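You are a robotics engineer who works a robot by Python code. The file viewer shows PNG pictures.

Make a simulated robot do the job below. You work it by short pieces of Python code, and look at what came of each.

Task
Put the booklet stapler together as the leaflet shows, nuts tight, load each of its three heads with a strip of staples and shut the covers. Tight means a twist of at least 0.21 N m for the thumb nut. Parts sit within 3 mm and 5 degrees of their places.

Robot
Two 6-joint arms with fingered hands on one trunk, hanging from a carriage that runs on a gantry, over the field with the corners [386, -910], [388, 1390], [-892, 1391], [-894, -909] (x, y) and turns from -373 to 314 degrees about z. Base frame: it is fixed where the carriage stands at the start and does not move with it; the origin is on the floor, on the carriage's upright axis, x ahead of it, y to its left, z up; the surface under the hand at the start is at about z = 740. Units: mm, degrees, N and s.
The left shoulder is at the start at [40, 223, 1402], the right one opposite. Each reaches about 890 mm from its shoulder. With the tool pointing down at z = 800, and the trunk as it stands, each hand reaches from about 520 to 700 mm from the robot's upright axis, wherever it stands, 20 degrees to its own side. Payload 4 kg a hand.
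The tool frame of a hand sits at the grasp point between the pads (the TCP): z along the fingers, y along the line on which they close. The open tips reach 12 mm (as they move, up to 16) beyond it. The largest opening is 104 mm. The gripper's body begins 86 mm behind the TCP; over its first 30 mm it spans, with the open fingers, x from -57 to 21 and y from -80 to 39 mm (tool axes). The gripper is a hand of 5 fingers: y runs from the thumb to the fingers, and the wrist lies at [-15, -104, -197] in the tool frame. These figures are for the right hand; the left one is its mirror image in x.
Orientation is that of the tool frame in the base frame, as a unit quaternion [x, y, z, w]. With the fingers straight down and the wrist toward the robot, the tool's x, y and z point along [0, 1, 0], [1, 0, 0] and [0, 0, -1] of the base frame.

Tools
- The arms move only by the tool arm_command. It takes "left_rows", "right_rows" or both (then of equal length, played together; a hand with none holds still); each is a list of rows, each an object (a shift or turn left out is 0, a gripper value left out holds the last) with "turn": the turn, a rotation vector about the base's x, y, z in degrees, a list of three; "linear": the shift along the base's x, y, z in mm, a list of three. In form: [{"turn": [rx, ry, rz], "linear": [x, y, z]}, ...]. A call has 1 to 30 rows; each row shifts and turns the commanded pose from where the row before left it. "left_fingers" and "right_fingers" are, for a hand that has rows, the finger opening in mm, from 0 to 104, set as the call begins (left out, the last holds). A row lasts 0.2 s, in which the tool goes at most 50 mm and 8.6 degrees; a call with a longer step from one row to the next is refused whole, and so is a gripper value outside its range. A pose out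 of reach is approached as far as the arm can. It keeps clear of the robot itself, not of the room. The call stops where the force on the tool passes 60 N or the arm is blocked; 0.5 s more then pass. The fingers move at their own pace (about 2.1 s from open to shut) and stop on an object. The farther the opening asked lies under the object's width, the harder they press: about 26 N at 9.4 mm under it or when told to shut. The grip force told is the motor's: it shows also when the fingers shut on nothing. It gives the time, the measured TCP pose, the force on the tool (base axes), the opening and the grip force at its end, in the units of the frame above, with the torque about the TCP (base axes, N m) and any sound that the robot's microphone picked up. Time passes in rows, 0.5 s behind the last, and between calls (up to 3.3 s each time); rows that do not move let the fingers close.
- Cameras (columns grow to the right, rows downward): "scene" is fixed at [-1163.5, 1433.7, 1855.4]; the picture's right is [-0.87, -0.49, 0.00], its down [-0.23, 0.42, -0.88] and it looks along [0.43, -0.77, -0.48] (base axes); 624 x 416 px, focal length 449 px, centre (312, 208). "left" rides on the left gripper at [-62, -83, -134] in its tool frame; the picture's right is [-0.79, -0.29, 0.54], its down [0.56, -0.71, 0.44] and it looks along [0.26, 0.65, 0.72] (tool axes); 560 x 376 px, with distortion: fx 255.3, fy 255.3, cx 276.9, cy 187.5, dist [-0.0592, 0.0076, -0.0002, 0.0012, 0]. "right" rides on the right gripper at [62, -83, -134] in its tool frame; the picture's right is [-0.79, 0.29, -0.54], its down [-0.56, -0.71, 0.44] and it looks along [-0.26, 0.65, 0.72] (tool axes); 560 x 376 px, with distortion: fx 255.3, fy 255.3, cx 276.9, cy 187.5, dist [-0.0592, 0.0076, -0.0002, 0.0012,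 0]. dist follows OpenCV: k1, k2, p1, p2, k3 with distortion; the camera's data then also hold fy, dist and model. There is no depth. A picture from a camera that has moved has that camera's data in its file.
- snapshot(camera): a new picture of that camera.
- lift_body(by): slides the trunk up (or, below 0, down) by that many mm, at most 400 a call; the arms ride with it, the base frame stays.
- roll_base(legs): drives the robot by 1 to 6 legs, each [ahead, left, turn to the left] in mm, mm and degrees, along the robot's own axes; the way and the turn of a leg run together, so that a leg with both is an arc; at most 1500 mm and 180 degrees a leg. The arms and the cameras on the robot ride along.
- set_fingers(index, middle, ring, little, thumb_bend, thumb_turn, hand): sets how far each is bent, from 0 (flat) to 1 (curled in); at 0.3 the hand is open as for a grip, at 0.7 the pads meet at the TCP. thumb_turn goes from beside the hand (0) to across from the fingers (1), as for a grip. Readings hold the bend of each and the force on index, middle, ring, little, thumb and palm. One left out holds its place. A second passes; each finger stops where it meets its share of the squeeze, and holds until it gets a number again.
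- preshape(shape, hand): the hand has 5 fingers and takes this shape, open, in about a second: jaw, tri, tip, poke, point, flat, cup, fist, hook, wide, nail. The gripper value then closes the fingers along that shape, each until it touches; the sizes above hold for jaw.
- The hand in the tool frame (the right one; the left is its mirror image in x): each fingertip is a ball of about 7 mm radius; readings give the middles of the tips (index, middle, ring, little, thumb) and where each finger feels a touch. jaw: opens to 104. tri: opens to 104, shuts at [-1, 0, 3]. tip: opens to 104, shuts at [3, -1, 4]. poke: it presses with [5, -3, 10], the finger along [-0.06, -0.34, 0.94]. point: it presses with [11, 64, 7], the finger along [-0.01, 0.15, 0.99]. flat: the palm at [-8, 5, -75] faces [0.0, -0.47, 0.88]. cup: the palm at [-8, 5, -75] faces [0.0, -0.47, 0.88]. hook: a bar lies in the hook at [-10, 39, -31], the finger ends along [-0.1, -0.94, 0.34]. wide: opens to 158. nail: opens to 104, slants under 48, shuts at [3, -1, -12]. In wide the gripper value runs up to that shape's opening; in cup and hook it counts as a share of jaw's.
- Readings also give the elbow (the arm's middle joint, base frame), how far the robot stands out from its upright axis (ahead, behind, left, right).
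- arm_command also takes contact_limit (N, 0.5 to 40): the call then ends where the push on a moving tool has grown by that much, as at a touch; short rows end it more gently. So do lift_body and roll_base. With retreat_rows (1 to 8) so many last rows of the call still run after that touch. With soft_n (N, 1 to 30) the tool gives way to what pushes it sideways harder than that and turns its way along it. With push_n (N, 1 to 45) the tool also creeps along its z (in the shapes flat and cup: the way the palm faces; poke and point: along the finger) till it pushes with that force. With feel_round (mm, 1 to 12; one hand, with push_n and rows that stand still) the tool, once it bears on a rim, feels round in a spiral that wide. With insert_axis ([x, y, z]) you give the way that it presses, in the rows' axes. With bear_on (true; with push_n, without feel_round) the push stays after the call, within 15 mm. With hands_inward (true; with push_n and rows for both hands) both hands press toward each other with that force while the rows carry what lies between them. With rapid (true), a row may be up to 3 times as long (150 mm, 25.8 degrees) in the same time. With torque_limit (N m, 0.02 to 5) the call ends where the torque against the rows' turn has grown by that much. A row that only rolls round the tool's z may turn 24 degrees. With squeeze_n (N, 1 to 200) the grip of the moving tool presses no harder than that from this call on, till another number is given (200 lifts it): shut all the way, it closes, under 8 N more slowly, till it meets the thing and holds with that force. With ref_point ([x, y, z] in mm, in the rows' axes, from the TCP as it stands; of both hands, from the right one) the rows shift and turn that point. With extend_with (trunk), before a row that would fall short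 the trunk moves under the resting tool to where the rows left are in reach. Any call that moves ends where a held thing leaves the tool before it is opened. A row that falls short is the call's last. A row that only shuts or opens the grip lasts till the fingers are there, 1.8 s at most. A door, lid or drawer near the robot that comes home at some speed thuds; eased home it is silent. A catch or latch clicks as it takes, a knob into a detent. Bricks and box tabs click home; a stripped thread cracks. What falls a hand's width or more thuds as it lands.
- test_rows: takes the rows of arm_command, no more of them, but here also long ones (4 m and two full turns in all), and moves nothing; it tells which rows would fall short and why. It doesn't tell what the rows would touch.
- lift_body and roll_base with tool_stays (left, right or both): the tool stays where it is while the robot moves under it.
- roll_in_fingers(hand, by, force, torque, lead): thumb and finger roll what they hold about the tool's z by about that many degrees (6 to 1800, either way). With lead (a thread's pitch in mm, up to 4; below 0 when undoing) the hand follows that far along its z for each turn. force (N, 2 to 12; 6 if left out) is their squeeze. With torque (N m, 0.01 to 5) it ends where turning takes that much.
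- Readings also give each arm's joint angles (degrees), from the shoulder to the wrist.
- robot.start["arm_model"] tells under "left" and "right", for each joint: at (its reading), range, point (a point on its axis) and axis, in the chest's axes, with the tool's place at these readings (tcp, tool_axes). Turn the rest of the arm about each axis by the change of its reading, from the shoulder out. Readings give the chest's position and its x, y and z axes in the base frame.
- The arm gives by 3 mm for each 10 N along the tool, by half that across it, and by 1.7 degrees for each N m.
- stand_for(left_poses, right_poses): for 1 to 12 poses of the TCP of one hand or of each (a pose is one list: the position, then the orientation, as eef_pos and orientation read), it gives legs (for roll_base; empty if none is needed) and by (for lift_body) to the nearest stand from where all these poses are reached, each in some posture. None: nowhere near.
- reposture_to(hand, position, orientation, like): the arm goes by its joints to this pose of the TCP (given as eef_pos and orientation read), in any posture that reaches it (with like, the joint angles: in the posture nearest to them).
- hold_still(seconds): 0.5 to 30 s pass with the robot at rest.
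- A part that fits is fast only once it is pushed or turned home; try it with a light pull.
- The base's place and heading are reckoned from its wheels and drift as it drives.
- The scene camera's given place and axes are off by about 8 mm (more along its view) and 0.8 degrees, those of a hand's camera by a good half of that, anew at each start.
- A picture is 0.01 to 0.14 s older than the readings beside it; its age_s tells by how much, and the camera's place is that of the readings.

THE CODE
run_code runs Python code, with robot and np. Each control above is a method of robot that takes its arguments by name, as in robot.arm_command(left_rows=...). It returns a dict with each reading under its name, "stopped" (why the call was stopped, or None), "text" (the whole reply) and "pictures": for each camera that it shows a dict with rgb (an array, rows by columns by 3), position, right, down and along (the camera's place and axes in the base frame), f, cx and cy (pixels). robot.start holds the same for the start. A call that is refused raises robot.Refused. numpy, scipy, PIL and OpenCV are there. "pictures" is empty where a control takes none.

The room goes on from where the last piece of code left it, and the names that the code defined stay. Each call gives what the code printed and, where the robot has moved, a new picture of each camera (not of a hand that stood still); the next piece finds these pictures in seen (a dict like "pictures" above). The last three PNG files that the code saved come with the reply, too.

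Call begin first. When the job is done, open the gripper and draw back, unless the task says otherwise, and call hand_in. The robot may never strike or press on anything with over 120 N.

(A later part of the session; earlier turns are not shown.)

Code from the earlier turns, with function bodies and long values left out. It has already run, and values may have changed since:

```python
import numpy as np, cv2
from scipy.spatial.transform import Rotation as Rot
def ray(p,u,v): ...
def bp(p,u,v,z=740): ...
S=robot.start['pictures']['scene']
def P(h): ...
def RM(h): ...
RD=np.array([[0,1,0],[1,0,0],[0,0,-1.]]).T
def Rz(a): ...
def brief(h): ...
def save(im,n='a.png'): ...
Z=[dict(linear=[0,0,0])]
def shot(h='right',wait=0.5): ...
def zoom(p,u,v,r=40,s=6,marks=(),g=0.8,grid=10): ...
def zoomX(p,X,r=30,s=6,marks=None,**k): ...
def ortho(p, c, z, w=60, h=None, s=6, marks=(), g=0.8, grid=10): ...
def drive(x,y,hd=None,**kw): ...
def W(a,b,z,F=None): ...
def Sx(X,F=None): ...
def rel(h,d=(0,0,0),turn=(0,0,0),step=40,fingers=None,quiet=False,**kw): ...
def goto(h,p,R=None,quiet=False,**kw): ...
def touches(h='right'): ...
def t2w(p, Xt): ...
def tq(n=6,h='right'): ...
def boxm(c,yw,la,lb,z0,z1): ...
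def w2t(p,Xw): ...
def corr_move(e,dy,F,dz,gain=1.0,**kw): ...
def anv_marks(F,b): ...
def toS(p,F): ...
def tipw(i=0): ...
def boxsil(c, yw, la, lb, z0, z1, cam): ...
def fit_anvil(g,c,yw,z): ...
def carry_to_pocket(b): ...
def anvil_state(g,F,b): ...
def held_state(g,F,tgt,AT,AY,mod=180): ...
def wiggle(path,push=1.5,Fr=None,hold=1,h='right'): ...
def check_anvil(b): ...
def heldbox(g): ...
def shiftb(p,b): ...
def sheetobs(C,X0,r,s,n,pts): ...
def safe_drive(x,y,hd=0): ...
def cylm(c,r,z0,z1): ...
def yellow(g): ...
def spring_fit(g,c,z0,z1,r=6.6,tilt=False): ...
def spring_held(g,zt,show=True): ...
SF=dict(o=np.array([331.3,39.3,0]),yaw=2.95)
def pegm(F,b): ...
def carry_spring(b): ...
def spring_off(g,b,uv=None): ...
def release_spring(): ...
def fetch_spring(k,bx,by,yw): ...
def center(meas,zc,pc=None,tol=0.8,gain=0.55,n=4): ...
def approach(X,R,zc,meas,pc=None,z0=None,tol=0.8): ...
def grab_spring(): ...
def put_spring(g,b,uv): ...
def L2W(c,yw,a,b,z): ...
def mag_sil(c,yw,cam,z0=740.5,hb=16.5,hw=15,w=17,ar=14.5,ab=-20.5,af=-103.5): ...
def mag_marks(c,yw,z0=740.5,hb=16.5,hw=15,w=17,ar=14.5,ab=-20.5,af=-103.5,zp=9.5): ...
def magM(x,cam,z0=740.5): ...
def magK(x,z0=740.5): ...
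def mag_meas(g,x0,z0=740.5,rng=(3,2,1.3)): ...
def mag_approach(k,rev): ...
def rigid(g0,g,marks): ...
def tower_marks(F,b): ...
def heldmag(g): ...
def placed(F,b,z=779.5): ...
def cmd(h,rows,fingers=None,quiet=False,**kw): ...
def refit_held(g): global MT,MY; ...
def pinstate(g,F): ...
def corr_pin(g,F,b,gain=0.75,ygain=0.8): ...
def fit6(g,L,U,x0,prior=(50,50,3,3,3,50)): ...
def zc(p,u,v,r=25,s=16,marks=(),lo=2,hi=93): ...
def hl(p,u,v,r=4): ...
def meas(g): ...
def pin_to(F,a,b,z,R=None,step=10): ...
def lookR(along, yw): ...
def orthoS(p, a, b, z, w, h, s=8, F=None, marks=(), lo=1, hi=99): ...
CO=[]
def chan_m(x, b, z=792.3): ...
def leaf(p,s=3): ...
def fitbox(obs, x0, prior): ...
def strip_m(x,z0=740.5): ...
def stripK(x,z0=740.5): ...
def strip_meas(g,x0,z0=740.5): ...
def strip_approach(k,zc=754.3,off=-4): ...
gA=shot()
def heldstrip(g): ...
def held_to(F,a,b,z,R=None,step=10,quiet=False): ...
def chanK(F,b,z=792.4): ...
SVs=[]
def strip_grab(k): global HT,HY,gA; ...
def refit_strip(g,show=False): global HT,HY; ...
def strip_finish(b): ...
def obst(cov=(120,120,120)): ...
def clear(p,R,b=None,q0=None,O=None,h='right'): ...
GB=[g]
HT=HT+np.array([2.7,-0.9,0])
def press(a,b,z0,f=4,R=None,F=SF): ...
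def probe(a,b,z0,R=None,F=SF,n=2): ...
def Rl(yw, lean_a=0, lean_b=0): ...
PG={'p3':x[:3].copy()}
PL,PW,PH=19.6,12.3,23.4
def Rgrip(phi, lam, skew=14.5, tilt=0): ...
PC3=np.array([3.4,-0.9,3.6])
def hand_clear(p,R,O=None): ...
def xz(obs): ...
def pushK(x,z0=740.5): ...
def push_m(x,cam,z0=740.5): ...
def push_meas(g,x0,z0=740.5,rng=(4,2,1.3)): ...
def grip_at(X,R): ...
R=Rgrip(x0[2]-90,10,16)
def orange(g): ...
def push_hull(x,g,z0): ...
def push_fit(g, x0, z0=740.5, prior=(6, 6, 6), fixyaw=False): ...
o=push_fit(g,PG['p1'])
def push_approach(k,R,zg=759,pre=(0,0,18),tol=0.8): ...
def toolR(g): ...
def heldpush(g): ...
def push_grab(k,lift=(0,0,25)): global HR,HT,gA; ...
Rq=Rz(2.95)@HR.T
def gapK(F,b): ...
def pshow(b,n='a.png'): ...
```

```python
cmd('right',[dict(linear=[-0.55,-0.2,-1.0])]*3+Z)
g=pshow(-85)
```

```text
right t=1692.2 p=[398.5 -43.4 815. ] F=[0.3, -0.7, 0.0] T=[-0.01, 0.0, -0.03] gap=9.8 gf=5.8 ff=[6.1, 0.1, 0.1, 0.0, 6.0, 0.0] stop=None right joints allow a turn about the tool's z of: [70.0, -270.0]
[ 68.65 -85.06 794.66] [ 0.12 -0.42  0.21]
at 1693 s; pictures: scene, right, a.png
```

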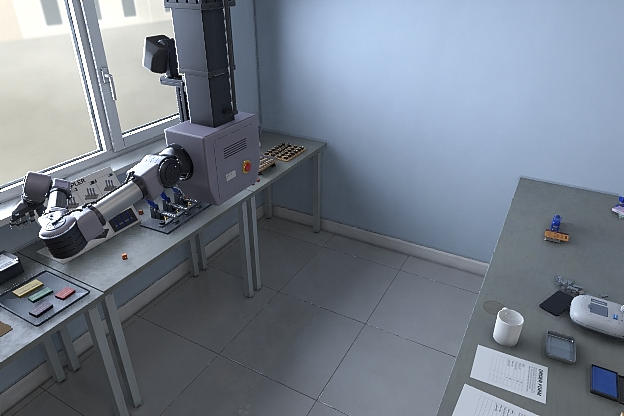

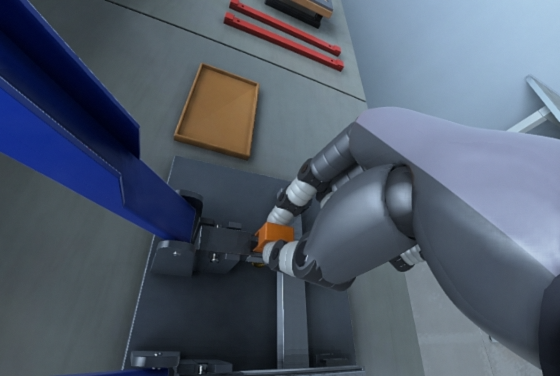

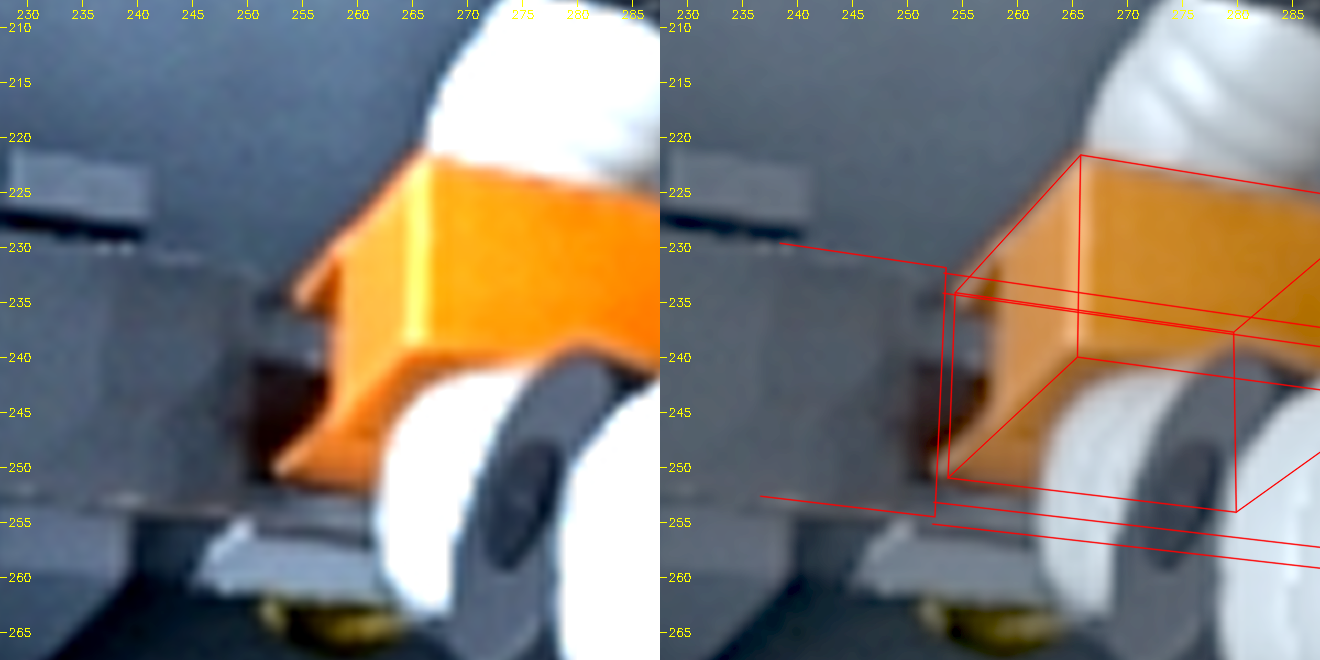

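```python
rel('right',[0.4,0,-14],step=0.7,contact_limit=1.3)
g=pshow(-85); print(tq(2),touches())
```

```text
right t=1697.5 p=[398.5 -43.6 802.8] F=[0.3, 0.8, 0.2] T=[0.0, -0.03, 0.01] gap=9.9 gf=6.0 ff=[6.2, 0.0, 0.0, 0.1, 6.3, 0.1] stop=stopped in row 21 (right hand): the force on the tool changed by as much as was asked; the commanded pose now lies on the row's line, as far along as the tool got right joints allow a turn about the tool's z of: [70.0, -270.0] | stopped in row 21 (right hand): the force on the tool changed by as much as was asked; the commanded pose now lies on the row's line, as far along as the tool got
[ 66.83 -86.22 782.64] [-0.05 -0.41  0.17]
(array([0.01, 0.01, 0.03]), array([0.64, 0.54, 0.27])) [array([4.7, 2.5, 2.5]), array([  1.2, -10.1,   3.1])]
at 1699 s; pictures: scene, right, a.png
```

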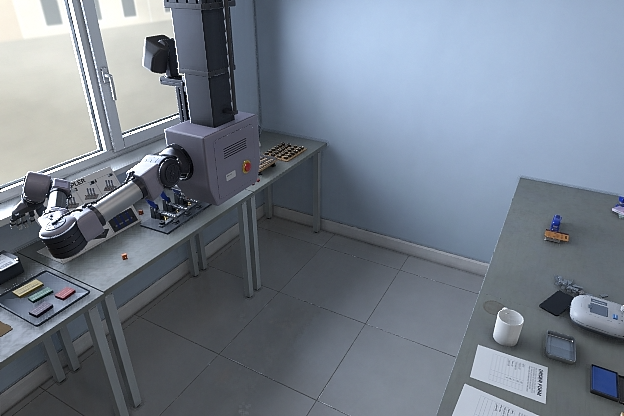

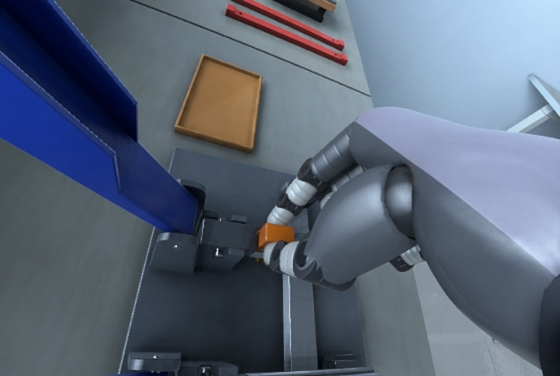

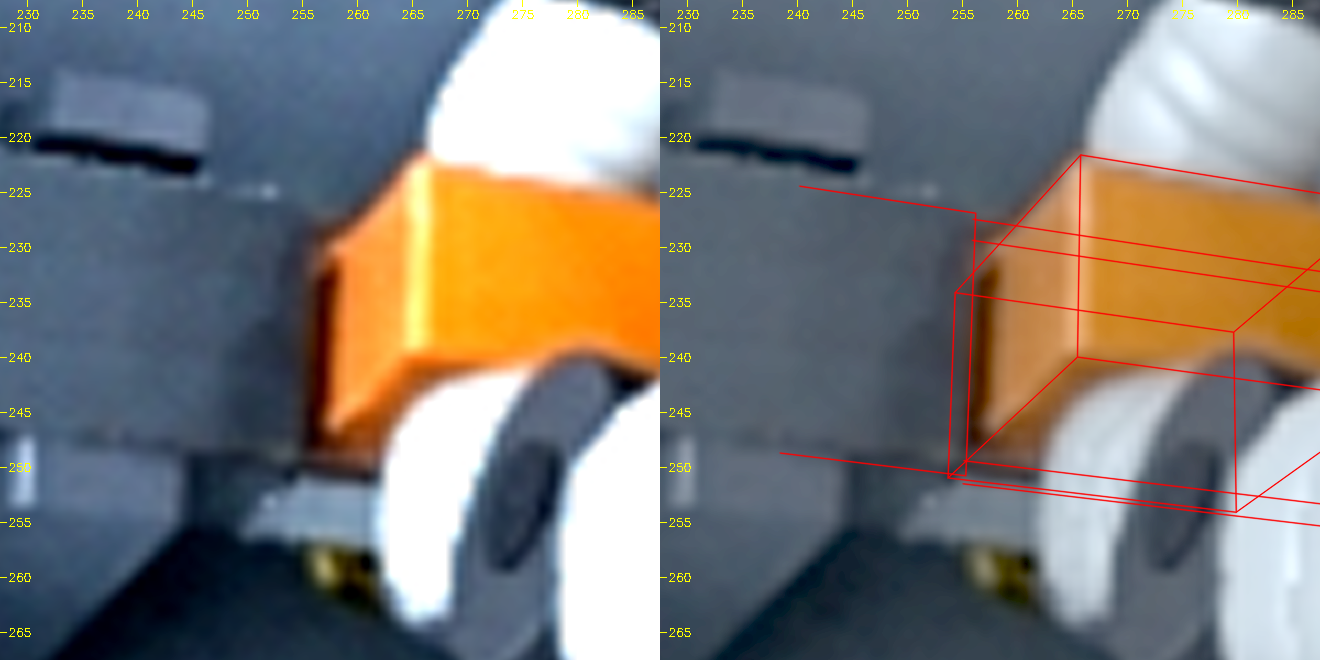

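```python
def push_finish(b):
    r=cmd('right',Z*8,push_n=4,insert_axis=[0,0,-1]); print(Sx(P('right')+RM('right')@HT,SF))
    rel('right',[0,0,1.0],quiet=True)
    cmd('right',Z*4,fingers=26)
    g0=shot()
    rel('right',[0,0,22],step=5,quiet=True); rel('right',[-25,0,0],step=8,quiet=True)
    goto('right',W(-15,b-55,835,SF),Rz(-87)@RD,step=20)
    g=shot()
    save(np.hstack([zc(g0,262,238,40,8,hi=85),zoomX(g,W(60,b,795,SF),64,5,marks=[],g=0.6)]),'a.png'); return g
g=push_finish(-85)
```

```text
right t=1700.8 p=[398.8 -44.5 802.5] F=[-1.2, 1.0, 4.4] T=[0.02, -0.03, 0.02] gap=10.0 gf=5.9 ff=[5.5, 0.0, 0.0, 0.1, 6.8, 0.1] stop=None right joints allow a turn about the tool's z of: [70.0, -270.0]
[ 67.5  -86.21 781.86]
right t=1703.1 p=[399.4 -43.6 802.1] F=[0.6, -0.2, 0.1] T=[0.02, -0.04, 0.0] gap=23.5 gf=0.0 ff=[0.0, 0.1, 0.0, 0.0, 0.0, 0.0] stop=None right joints allow a turn about the tool's z of: [70.0, -270.0]
right t=1708.5 p=[ 323.2 -101.3  836.3] F=[0.5, 0.0, 0.8] T=[0.02, -0.03, 0.02] gap=23.3 gf=0.0 ff=[0.0, 0.0, 0.1, 0.0, 0.0, 0.0] stop=None err [-0.32 -0.01  1.3 ] [-0.01  0.23 -0.14] []
at 1709 s; pictures: scene, right, a.png
```

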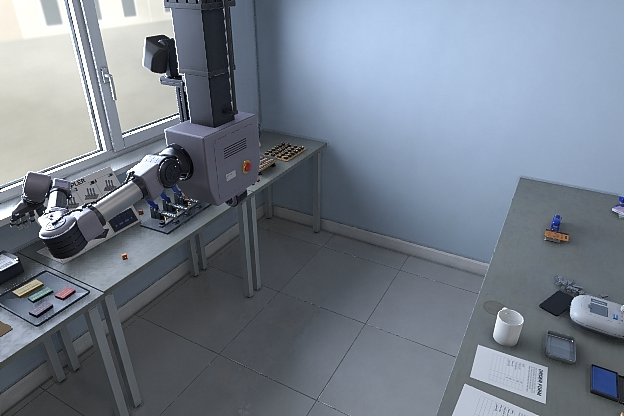

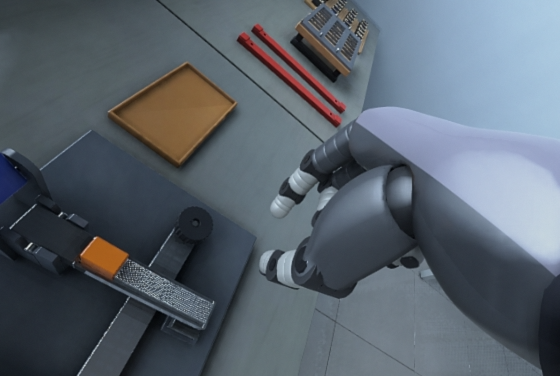

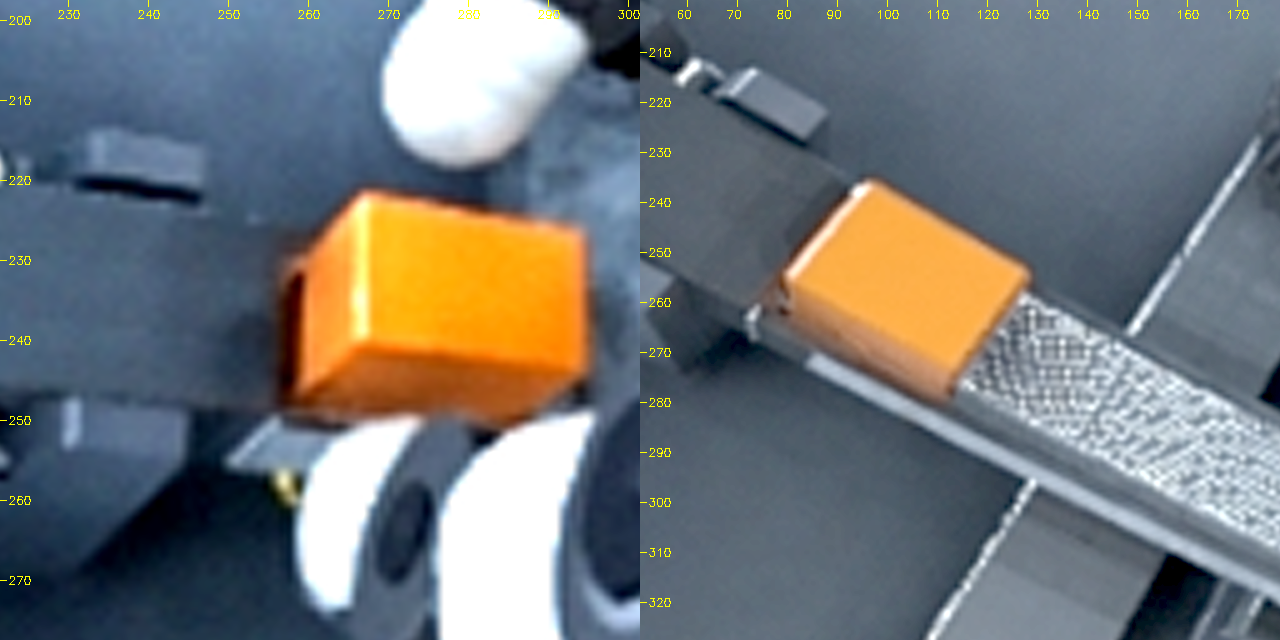

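```python
goto('right',[310,-60,850],Rz(-60)@RD,step=20,quiet=True)
drive(-180,800,0)
goto('right',[315,430,805],Rz(-60)@RD,step=20)
g=shot(); save(ortho(g,(320,445),763.9,70,70,8),'a.png')
```

```text
base [-180.5   796.6    -0.34] R [280.4 415.8 849.6] L [ 286.4 1215.3 1052.4] None 
right t=1716.3 p=[314.2 430.  803.9] F=[-0.9, -0.1, -0.6] T=[-0.03, -0.04, 0.03] gap=23.3 gf=0.0 ff=[0.0, 0.0, 0.0, 0.0, 0.0, 0.0] stop=None err [-0.8  0.  -1.1] [-0.09  0.33 -0.09] []
at 1717 s; pictures: scene, right, left, a.png
```

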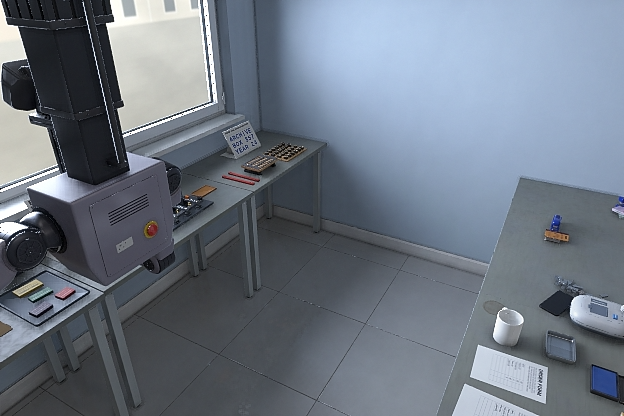

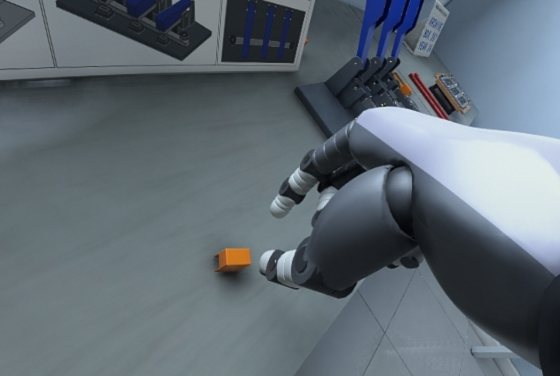

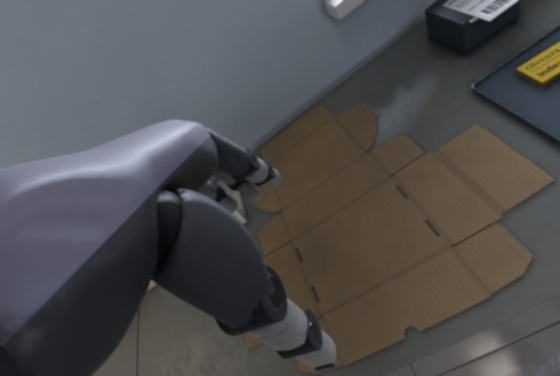

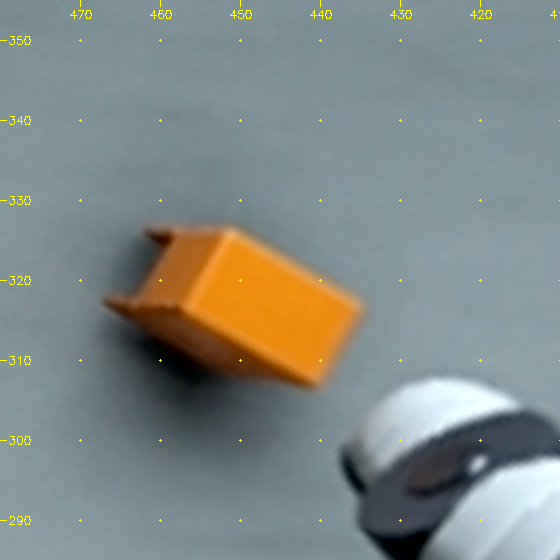

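```python
o=push_fit(g,np.array([316.5,445.7,60.])); print(o); PG['p2']=o[0]
R=Rgrip(PG['p2'][2]-90,10,17.5); print(clear(grip_at([*o[0][:2],759],R),R))
cmd('right',Z*2,fingers=28,quiet=True)
goto('right',grip_at([*o[0][:2],795],R),R,step=20,quiet=True)
g=push_approach('p2',R)
```

```text
(array([316.39, 445.8 ,  60.23]), 0.79)
([3.0, 5.0, 0.0, 92.0, -15.0, -66.0, 54.0], np.float64(0.0), 19, [-93.0, 541.0, 942.0], {'covL': (262, 'h4'), 'covC': (341, 'h4'), 'covR': (423, 'h4'), 'leaf': (160, 'h1'), 'wall': (546, 'h2'), 'sign': (987, 'h5')})
off [ 0.71 -1.33 -0.85] [316.51 444.17  61.23] 0.66
off [ 0.14 -0.29 -1.13] [316.72 445.42  61.19] 0.59
at 1724 s; pictures: scene, right, a.png
```

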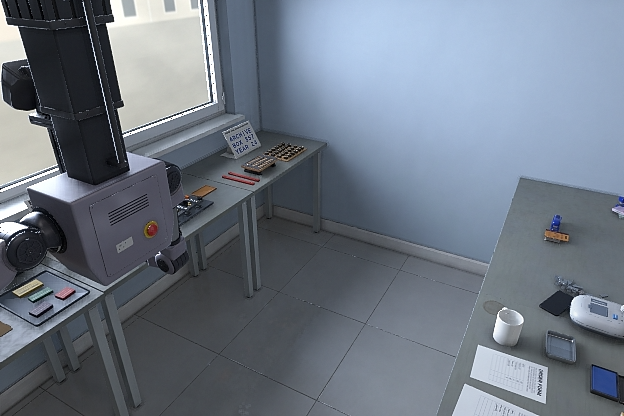

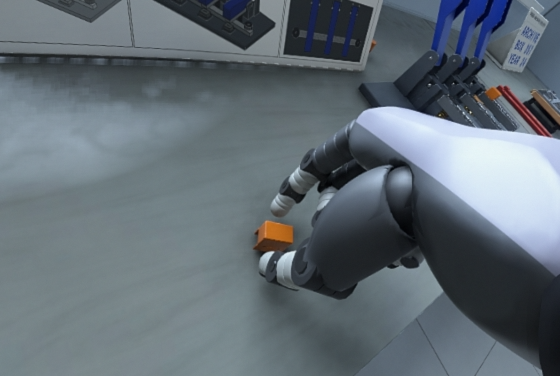

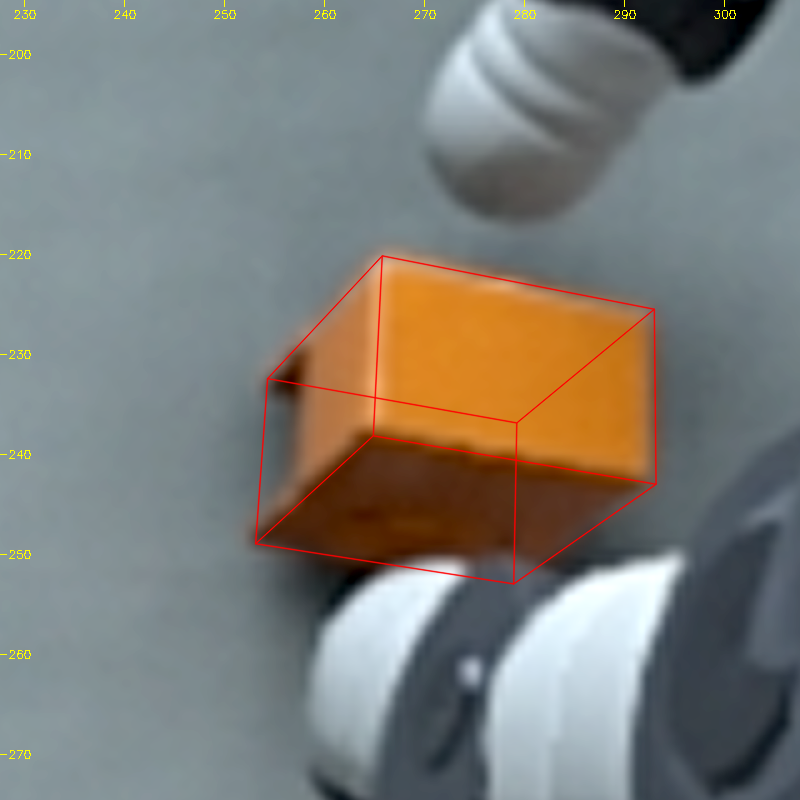

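```python
push_grab('p2'); 
Rq=Rz(2.95)@HR.T
goto('right',[290,440,850],Rq,step=15,quiet=True)
drive(-151,403,0)
print(clear(W(68,0,783.5,SF)-Rq@HT,Rq))
held_to(SF,55,0,815,Rq,step=15,quiet=True)
held_to(SF,67.3,0,797,Rq,step=5)
g=pshow(0,'b.png')
```

```text
right t=1727.2 p=[314.8 441.1 763.2] F=[1.2, -0.2, 0.3] T=[0.01, -0.01, 0.02] gap=6.6 gf=5.6 ff=[6.4, 0.1, 0.0, 0.1, 6.5, 0.0] stop=None right joints allow a turn about the tool's z of: [130.0, -200.0]
[array([4.1, 4.2, 4. ]), array([ 1.1, -8.3,  2.6])]
[315.4  445.99  64.74] 0.42
[-0.52 -0.79 22.73] dz pose -0.1658390551353932
right t=1729.2 p=[315.7 441.6 786.9] F=[-0.1, -0.2, -0.3] T=[-0.03, 0.0, 0.02] gap=6.0 gf=5.9 ff=[6.2, 0.0, 0.1, 0.0, 6.3, 0.0] stop=None right joints allow a turn about the tool's z of: [90.0, -180.0]
[array([5.7, 4.6, 3.3]), array([ 0.9, -9.1,  3. ])]
base [-150.9   406.6    -0.34] R [320.3  49.9 850.8] L [ 315.4  826.6 1052.9] None 
([27.0, -2.0, 0.0, 64.0, -37.0, -95.0, 111.0], np.float64(0.0), 12, [73.0, 194.0, 991.0], {'covL': (37, 'h16'), 'covC': (30, 'h10'), 'covR': (57, 'h1'), 'leaf': (125, 'h16'), 'wall': (416, 'h16'), 'sign': (595, 'h2')})
right t=1740.0 p=[393.8  41.4 819.2] F=[-0.7, 0.7, -0.6] T=[0.02, -0.01, 0.01] gap=5.9 gf=6.1 ff=[5.9, 0.0, 0.1, 0.0, 6.0, 0.0] stop=None err [-1.04 -0.54 -0.23] [-0.09  0.04  0.43] []
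[ 67.13  -0.67 797.87] [-0.05  0.02  0.44]
at 1740 s; pictures: scene, right, left, a.png, b.png
```

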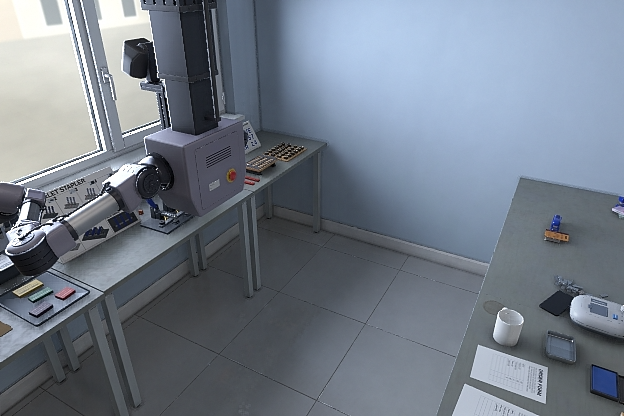

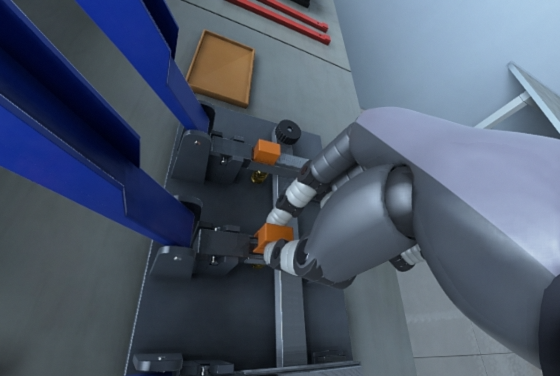

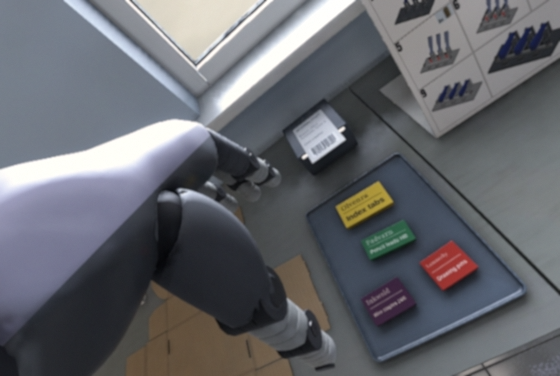

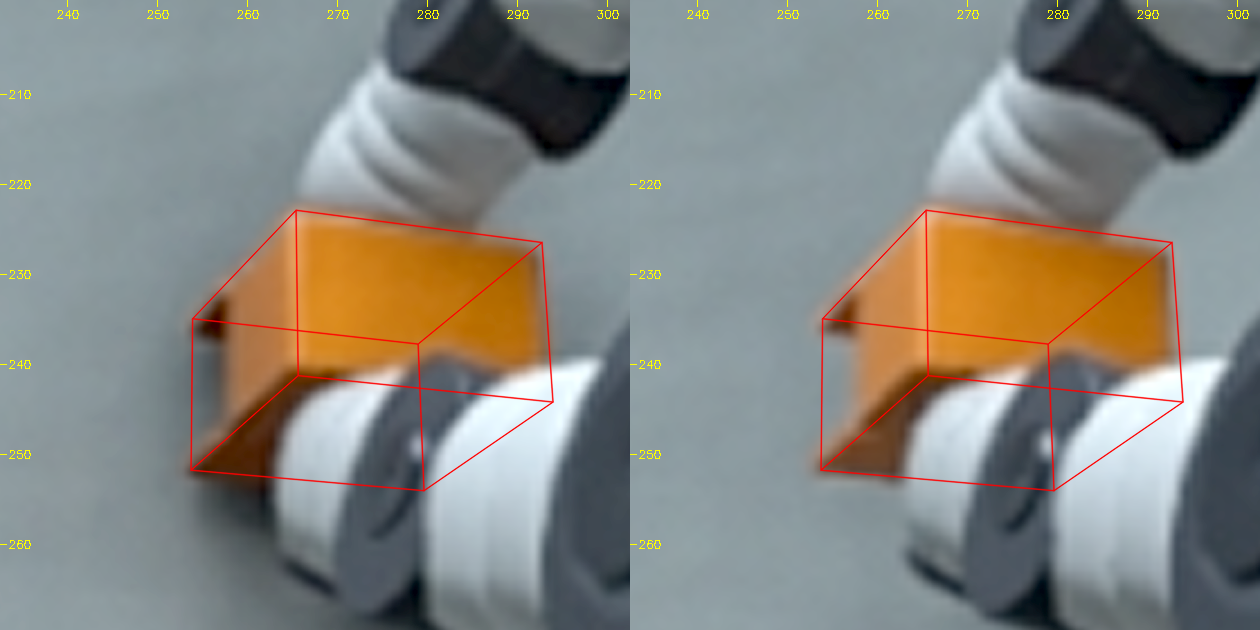

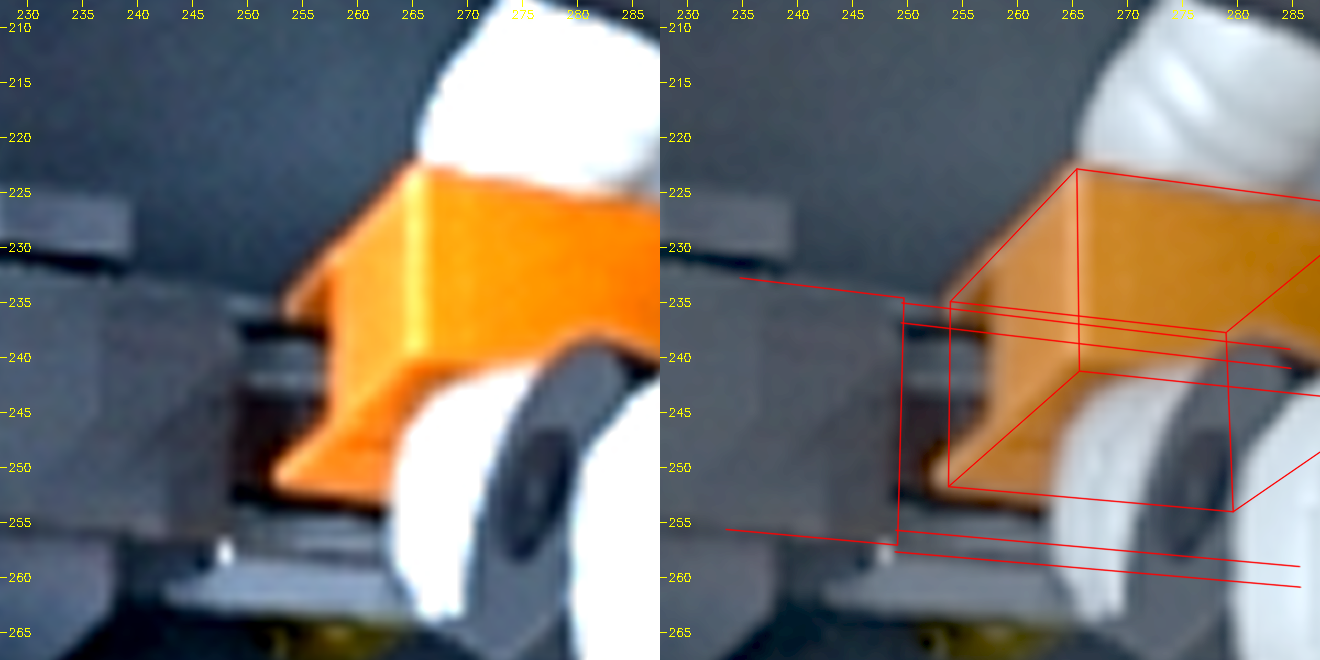

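```python
rel('right',[0.2,0,-17],step=0.7,contact_limit=1.3)
g=pshow(0); print(tq(2),touches())
```

```text
right t=1746.0 p=[394.4  41.2 803.6] F=[-0.3, 0.2, -0.2] T=[0.01, -0.03, 0.01] gap=8.4 gf=5.9 ff=[6.5, 0.0, 0.0, 0.0, 6.5, 0.0] stop=stopped in row 25 (right hand): the force on the tool changed by as much as was asked; the commanded pose now lies on the row's line, as far along as the tool got right joints allow a turn about the tool's z of: [60.0, -270.0] | stopped in row 25 (right hand): the force on the tool changed by as much as was asked; the commanded pose now lies on the row's line, as far along as the tool got
[ 66.35  -0.23 781.54] [-0.1  -0.06  0.42]
(array([-0.03,  0.  ,  0.  ]), array([-0.11, -1.07,  0.03])) [array([4.3, 4.6, 4.2]), array([ 1.3, -9.4,  1.7])]
at 1748 s; pictures: scene, right, a.png
```

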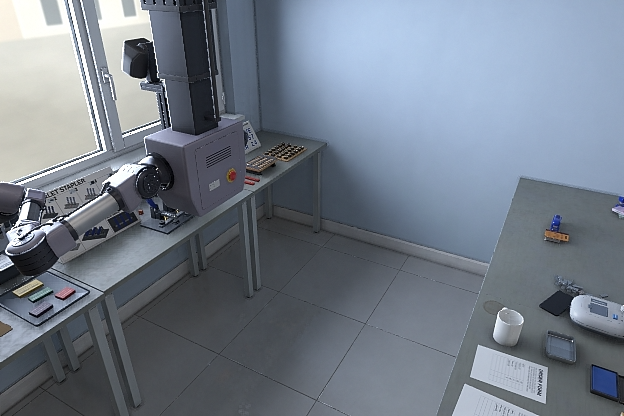

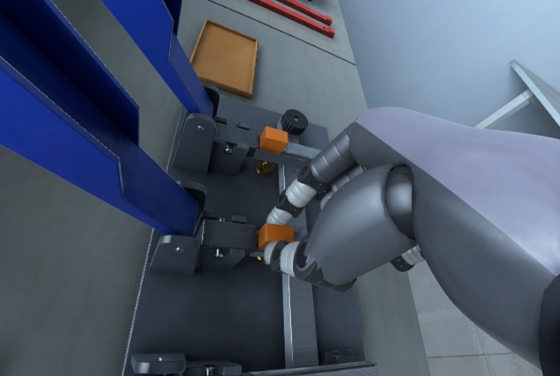

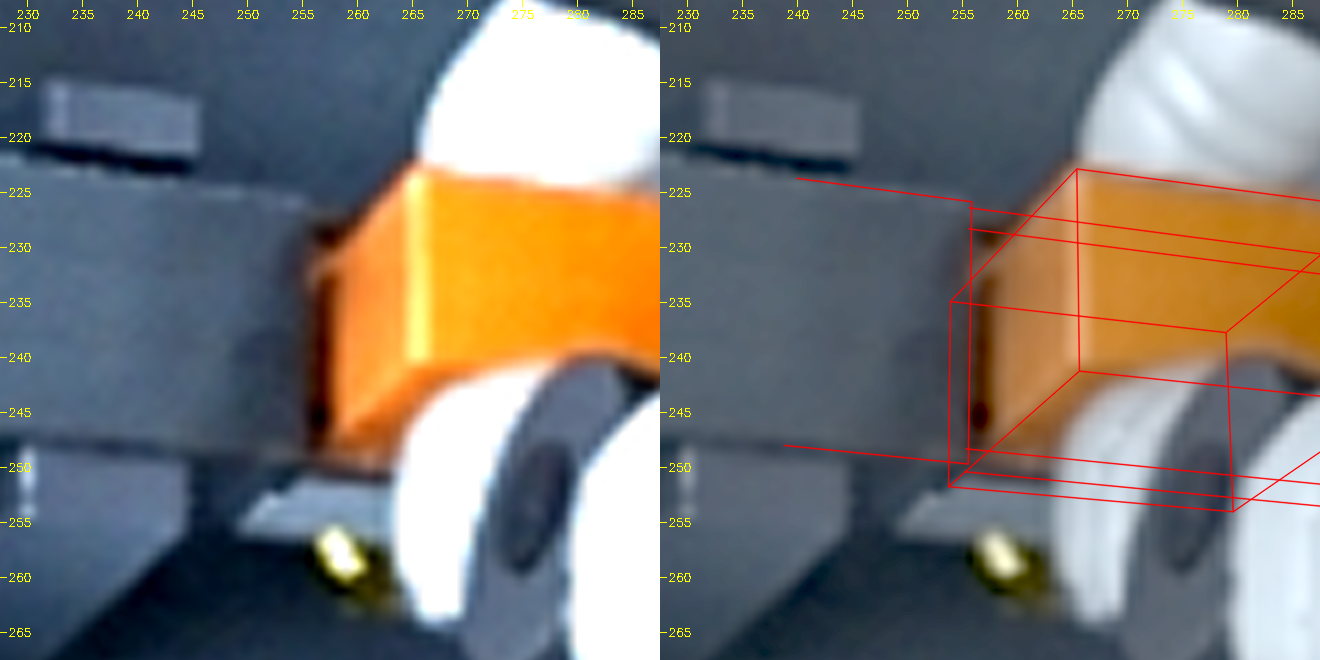

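```python
g=push_finish(0)
```

```text
right t=1749.3 p=[395.3  41.5 803.4] F=[-0.1, -0.9, 4.2] T=[-0.05, -0.01, -0.01] gap=8.5 gf=5.4 ff=[7.2, 0.0, 0.0, 0.1, 6.8, 0.1] stop=None right joints allow a turn about the tool's z of: [60.0, -270.0]
[ 67.82  -0.45 780.98]
right t=1751.6 p=[394.4  40.5 803. ] F=[0.0, 0.4, 0.5] T=[0.0, 0.01, -0.02] gap=26.2 gf=0.0 ff=[0.1, 0.1, 0.1, 0.0, 0.0, 0.0] stop=None right joints allow a turn about the tool's z of: [60.0, -270.0]
right t=1756.9 p=[319.5 -16.4 835.5] F=[0.0, -0.1, -0.5] T=[0.01, -0.01, -0.01] gap=26.3 gf=0.0 ff=[0.0, 0.0, 0.0, 0.0, 0.1, 0.0] stop=None err [ 0.35 -0.    0.5 ] [-0.01  0.23 -0.36] []
at 1757 s; pictures: scene, right, a.png
```

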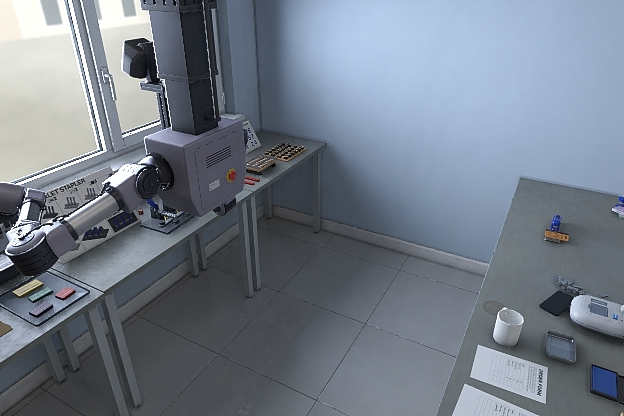

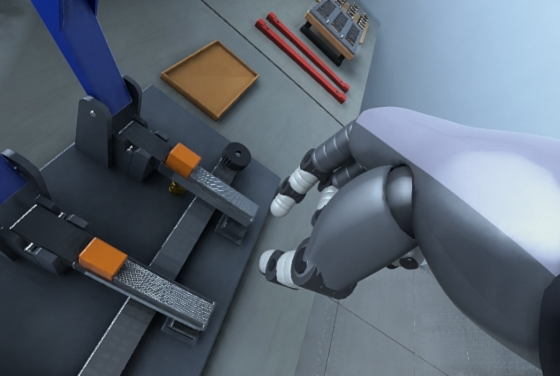

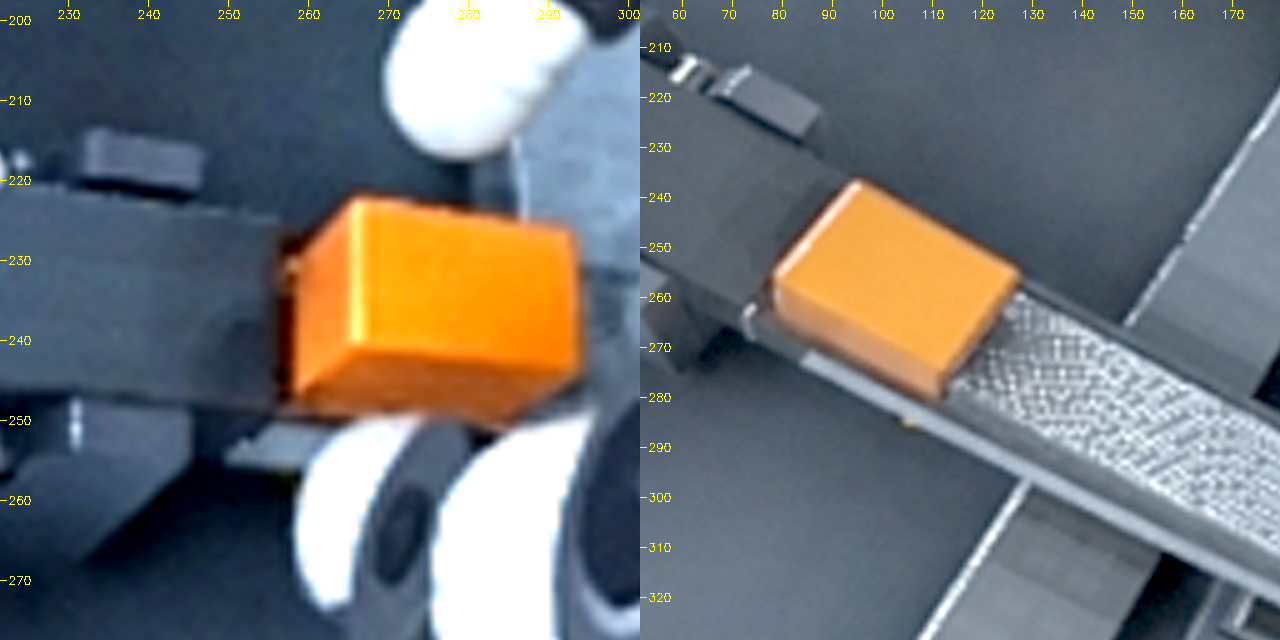

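```python
B3=(200,230,50,1370); q3=[-17,34,0,76,85,-86,-51]
for lam in(42,48):
  R3g=Rgrip(PG['p3'][2]+90,lam,17.5)
  print('lam',lam)
  for Xw in([630,40,810],[630,40,795],[615,100,792],[595,132,785],[575,132,770],[557.6,132.3,758.5],[560,132,775],[590,120,785]):
    q,e,mg,el,o=clear(grip_at(Xw,R3g),R3g,B3,q0=q3); print(Xw,q,e,mg,el,{k:v for k,v in o.items() if v[0]<70},hand_clear(grip_at(Xw,R3g),R3g)['tab'])
for dz in(50,100,150,200):
    q,e,mg,el,o=clear(grip_at([630,40,795+dz],R3g),R3g,(200,230,50,1370+dz),q0=q3); print(dz,{k:v for k,v in o.items() if v[0]<100})
```

```text
lam 42
[630, 40, 810] [-30.0, 56.0, 0.0, 83.0, 106.0, -73.0, -56.0] 0.0 37 [571.0, -120.0, 1190.0] {'wall': (65, 'fore')} (70, 'h8')
[630, 40, 795] [-27.0, 53.0, 0.0, 80.0, 102.0, -76.0, -57.0] 0.0 34 [563.0, -111.0, 1171.0] {'wall': (64, 'fore')} (55, 'h8')
[615, 100, 792] [-23.0, 47.0, 0.0, 86.0, 94.0, -76.0, -47.0] 0.0 34 [548.0, -95.0, 1143.0] {} (52, 'h8')
[595, 132, 785] [-22.0, 42.0, 0.0, 90.0, 88.0, -77.0, -43.0] 0.0 33 [530.0, -83.0, 1122.0] {'leaf': (56, 'h1')} (45, 'h8')
[575, 132, 770] [-23.0, 39.0, 0.0, 90.0, 85.0, -76.0, -44.0] 0.0 34 [514.0, -82.0, 1113.0] {'covC': (64, 'h16'), 'covR': (64, 'fore'), 'leaf': (45, 'h1')} (30, 'h8')
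[557.6, 132.3, 758.5] [-24.0, 37.0, 0.0, 90.0, 83.0, -76.0, -44.0] 0.0 34 [499.0, -80.0, 1106.0] {'covL': (57, 'h16'), 'covC': (48, 'h16'), 'covR': (48, 'fore'), 'leaf': (34, 'h1')} (19, 'h8')
[560, 132, 775] [-26.0, 40.0, 0.0, 94.0, 85.0, -75.0, -42.0] 0.0 35 [507.0, -92.0, 1118.0] {'covL': (59, 'h16'), 'covC': (50, 'h16'), 'covR': (61, 'fore'), 'leaf': (29, 'h1')} (35, 'h8')
[590, 120, 785] [-24.0, 44.0, 0.0, 90.0, 90.0, -76.0, -44.0] 0.0 34 [530.0, -93.0, 1130.0] {'leaf': (55, 'h2')} (45, 'h8')
lam 48
[630, 40, 810] [-23.0, 52.0, 0.0, 77.0, 102.0, -83.0, -54.0] 0.0 27 [569.0, -101.0, 1165.0] {'wall': (49, 'fore')} (62, 'h8')
[630, 40, 795] [-20.0, 49.0, 0.0, 73.0, 99.0, -85.0, -55.0] 0.0 25 [564.0, -89.0, 1149.0] {'wall': (49, 'fore')} (47, 'h8')
[615, 100, 792] [-18.0, 44.0, 0.0, 80.0, 93.0, -85.0, -47.0] 0.0 25 [550.0, -73.0, 1126.0] {'wall': (64, 'fore')} (44, 'h8')
[595, 132, 785] [-17.0, 40.0, 0.0, 83.0, 88.0, -85.0, -43.0] 0.0 25 [534.0, -62.0, 1109.0] {'leaf': (58, 'h0')} (37, 'h8')
[575, 132, 770] [-18.0, 37.0, 0.0, 84.0, 86.0, -83.0, -43.0] 0.0 27 [519.0, -61.0, 1101.0] {'covC': (66, 'fore'), 'covR': (62, 'fore'), 'leaf': (47, 'h1')} (22, 'h8')
[557.6, 132.3, 758.5] [-19.0, 35.0, 0.0, 84.0, 84.0, -83.0, -44.0] 0.0 27 [506.0, -60.0, 1094.0] {'covC': (49, 'fore'), 'covR': (46, 'fore'), 'leaf': (36, 'h1')} (11, 'h8')
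[560, 132, 775] [-21.0, 38.0, 0.0, 88.0, 86.0, -82.0, -41.0] 0.0 28 [511.0, -72.0, 1105.0] {'covC': (62, 'fore'), 'covR': (57, 'fore'), 'leaf': (31, 'h1')} (27, 'h8')
[590, 120, 785] [-19.0, 41.0, 0.0, 84.0, 89.0, -83.0, -43.0] 0.0 27 [533.0, -72.0, 1115.0] {'leaf': (57, 'h1')} (37, 'h8')
50 {'wall': (49, 'fore')}
100 {'covC': (83, 'h0'), 'covR': (96, 'h9'), 'leaf': (93, 'h2'), 'wall': (56, 'fore')}
150 {'covC': (76, 'h0'), 'covR': (92, 'h9'), 'leaf': (82, 'h2'), 'wall': (49, 'fore')}
200 {'covC': (96, 'h0'), 'leaf': (78, 'h2'), 'wall': (56, 'fore')}
at 1757 s; pictures: none, as the robot has not moved
```

```python
Sc=robot.snapshot(camera='scene')['pictures']['scene']
save(np.hstack([zoom(Sc,235,130,45,7,g=0.7),zoom(Sc,265,205,45,7,g=0.6)]),'a.png')
save(zoom(SVs[0],480,80,80,5,g=0.8),'b.png')
```

```text
at 1757 s; pictures: a.png, b.png
```

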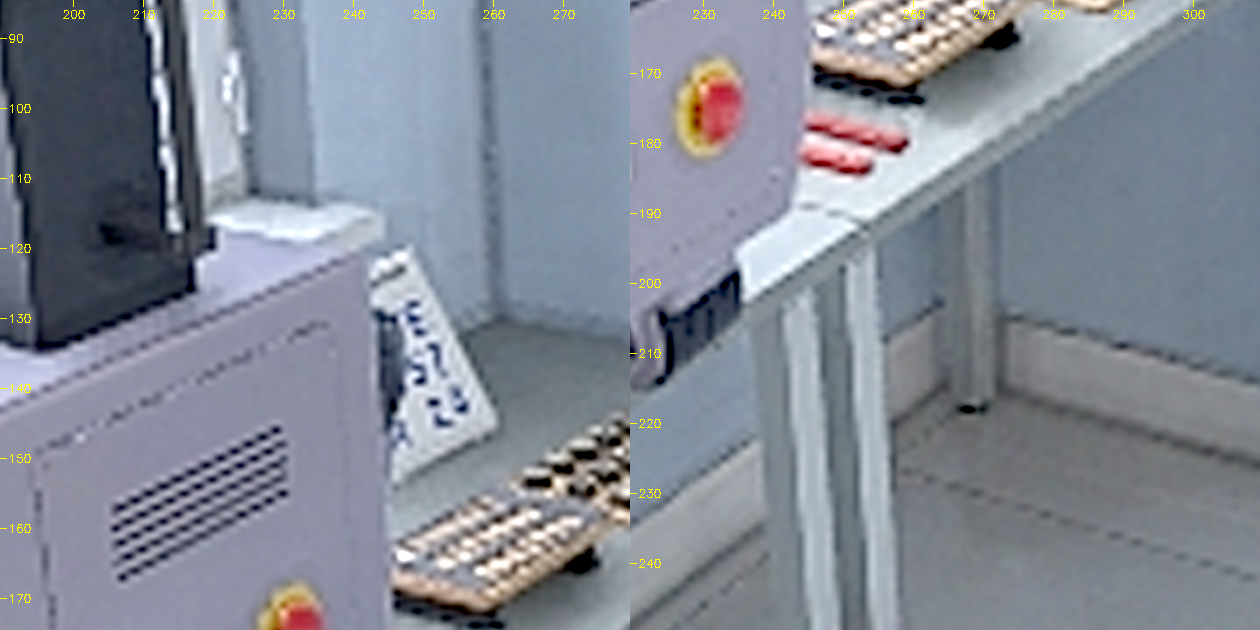

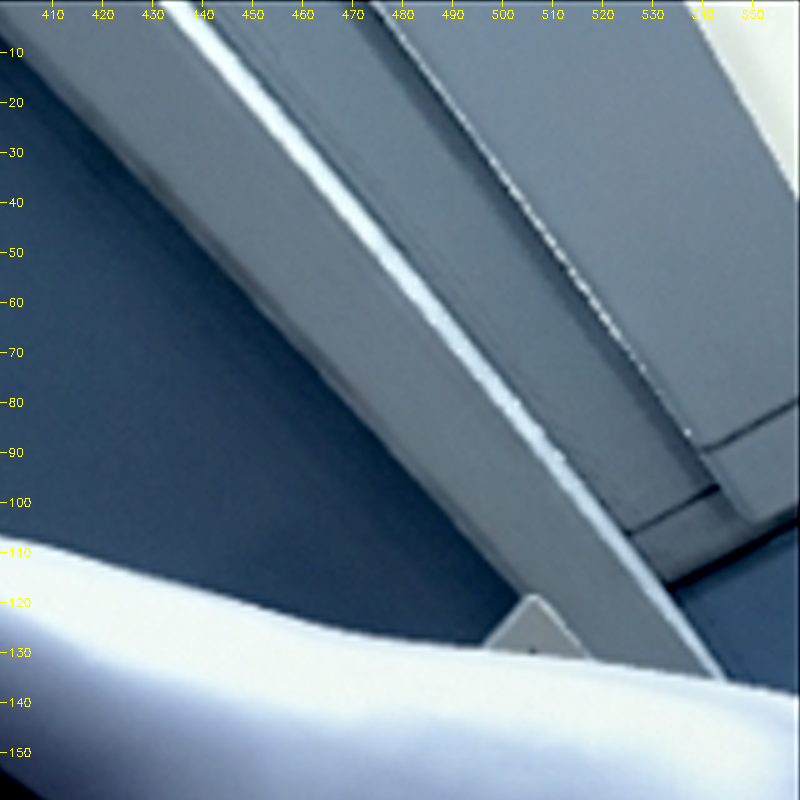

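```python
print('table rear corner',bp(Sc,260,130,740.5),'floor line',bp(Sc,220,249,0),bp(Sc,258,220,0))
ims=[zoom(GB[0],490,80,80,4,g=0.8),zoom(GB[1],490,80,80,4,g=0.8),zoom(CO[0],430,80,80,4,g=0.8)]
save(np.hstack(ims),'a.png'); save(np.hstack([zoom(S,40,190,50,6,g=0.8),zoom(S,200,130,50,6,g=0.8)]),'b.png')
for p,uv in((SVs[0],(400,8)),(SVs[0],(503,121)),(SVs[0],(432,0)),(SVs[0],(543,135)),(Sc,(244,114.5)),(Sc,(244,119))):
    o,d=ray(p,*uv); print(uv,[(x_,(o+d*(x_-o[0])/d[0])[1:].round().tolist()) for x_ in(720,760,800,900)])
```

```text
table rear corner [  756.84 -1209.92   740.5 ] floor line [ 763.34 -635.86    0.  ] [  763.25 -1118.73     0.  ]
(400, 8) [(720, [-450.0, 902.0]), (760, [-468.0, 898.0]), (800, [-486.0, 893.0]), (900, [-530.0, 882.0])]
(503, 121) [(720, [-737.0, 900.0]), (760, [-786.0, 896.0]), (800, [-835.0, 891.0]), (900, [-957.0, 879.0])]
(432, 0) [(720, [-473.0, 931.0]), (760, [-493.0, 930.0]), (800, [-514.0, 928.0]), (900, [-565.0, 925.0])]
(543, 135) [(720, [-826.0, 931.0]), (760, [-885.0, 930.0]), (800, [-943.0, 929.0]), (900, [-1089.0, 925.0])]
(244, 114.5) [(720, [-983.0, 926.0]), (760, [-1034.0, 907.0]), (800, [-1086.0, 887.0]), (900, [-1214.0, 838.0])]
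(244, 119) [(720, [-979.0, 895.0]), (760, [-1030.0, 875.0]), (800, [-1082.0, 855.0]), (900, [-1210.0, 804.0])]
at 1757 s; pictures: a.png, b.png
```

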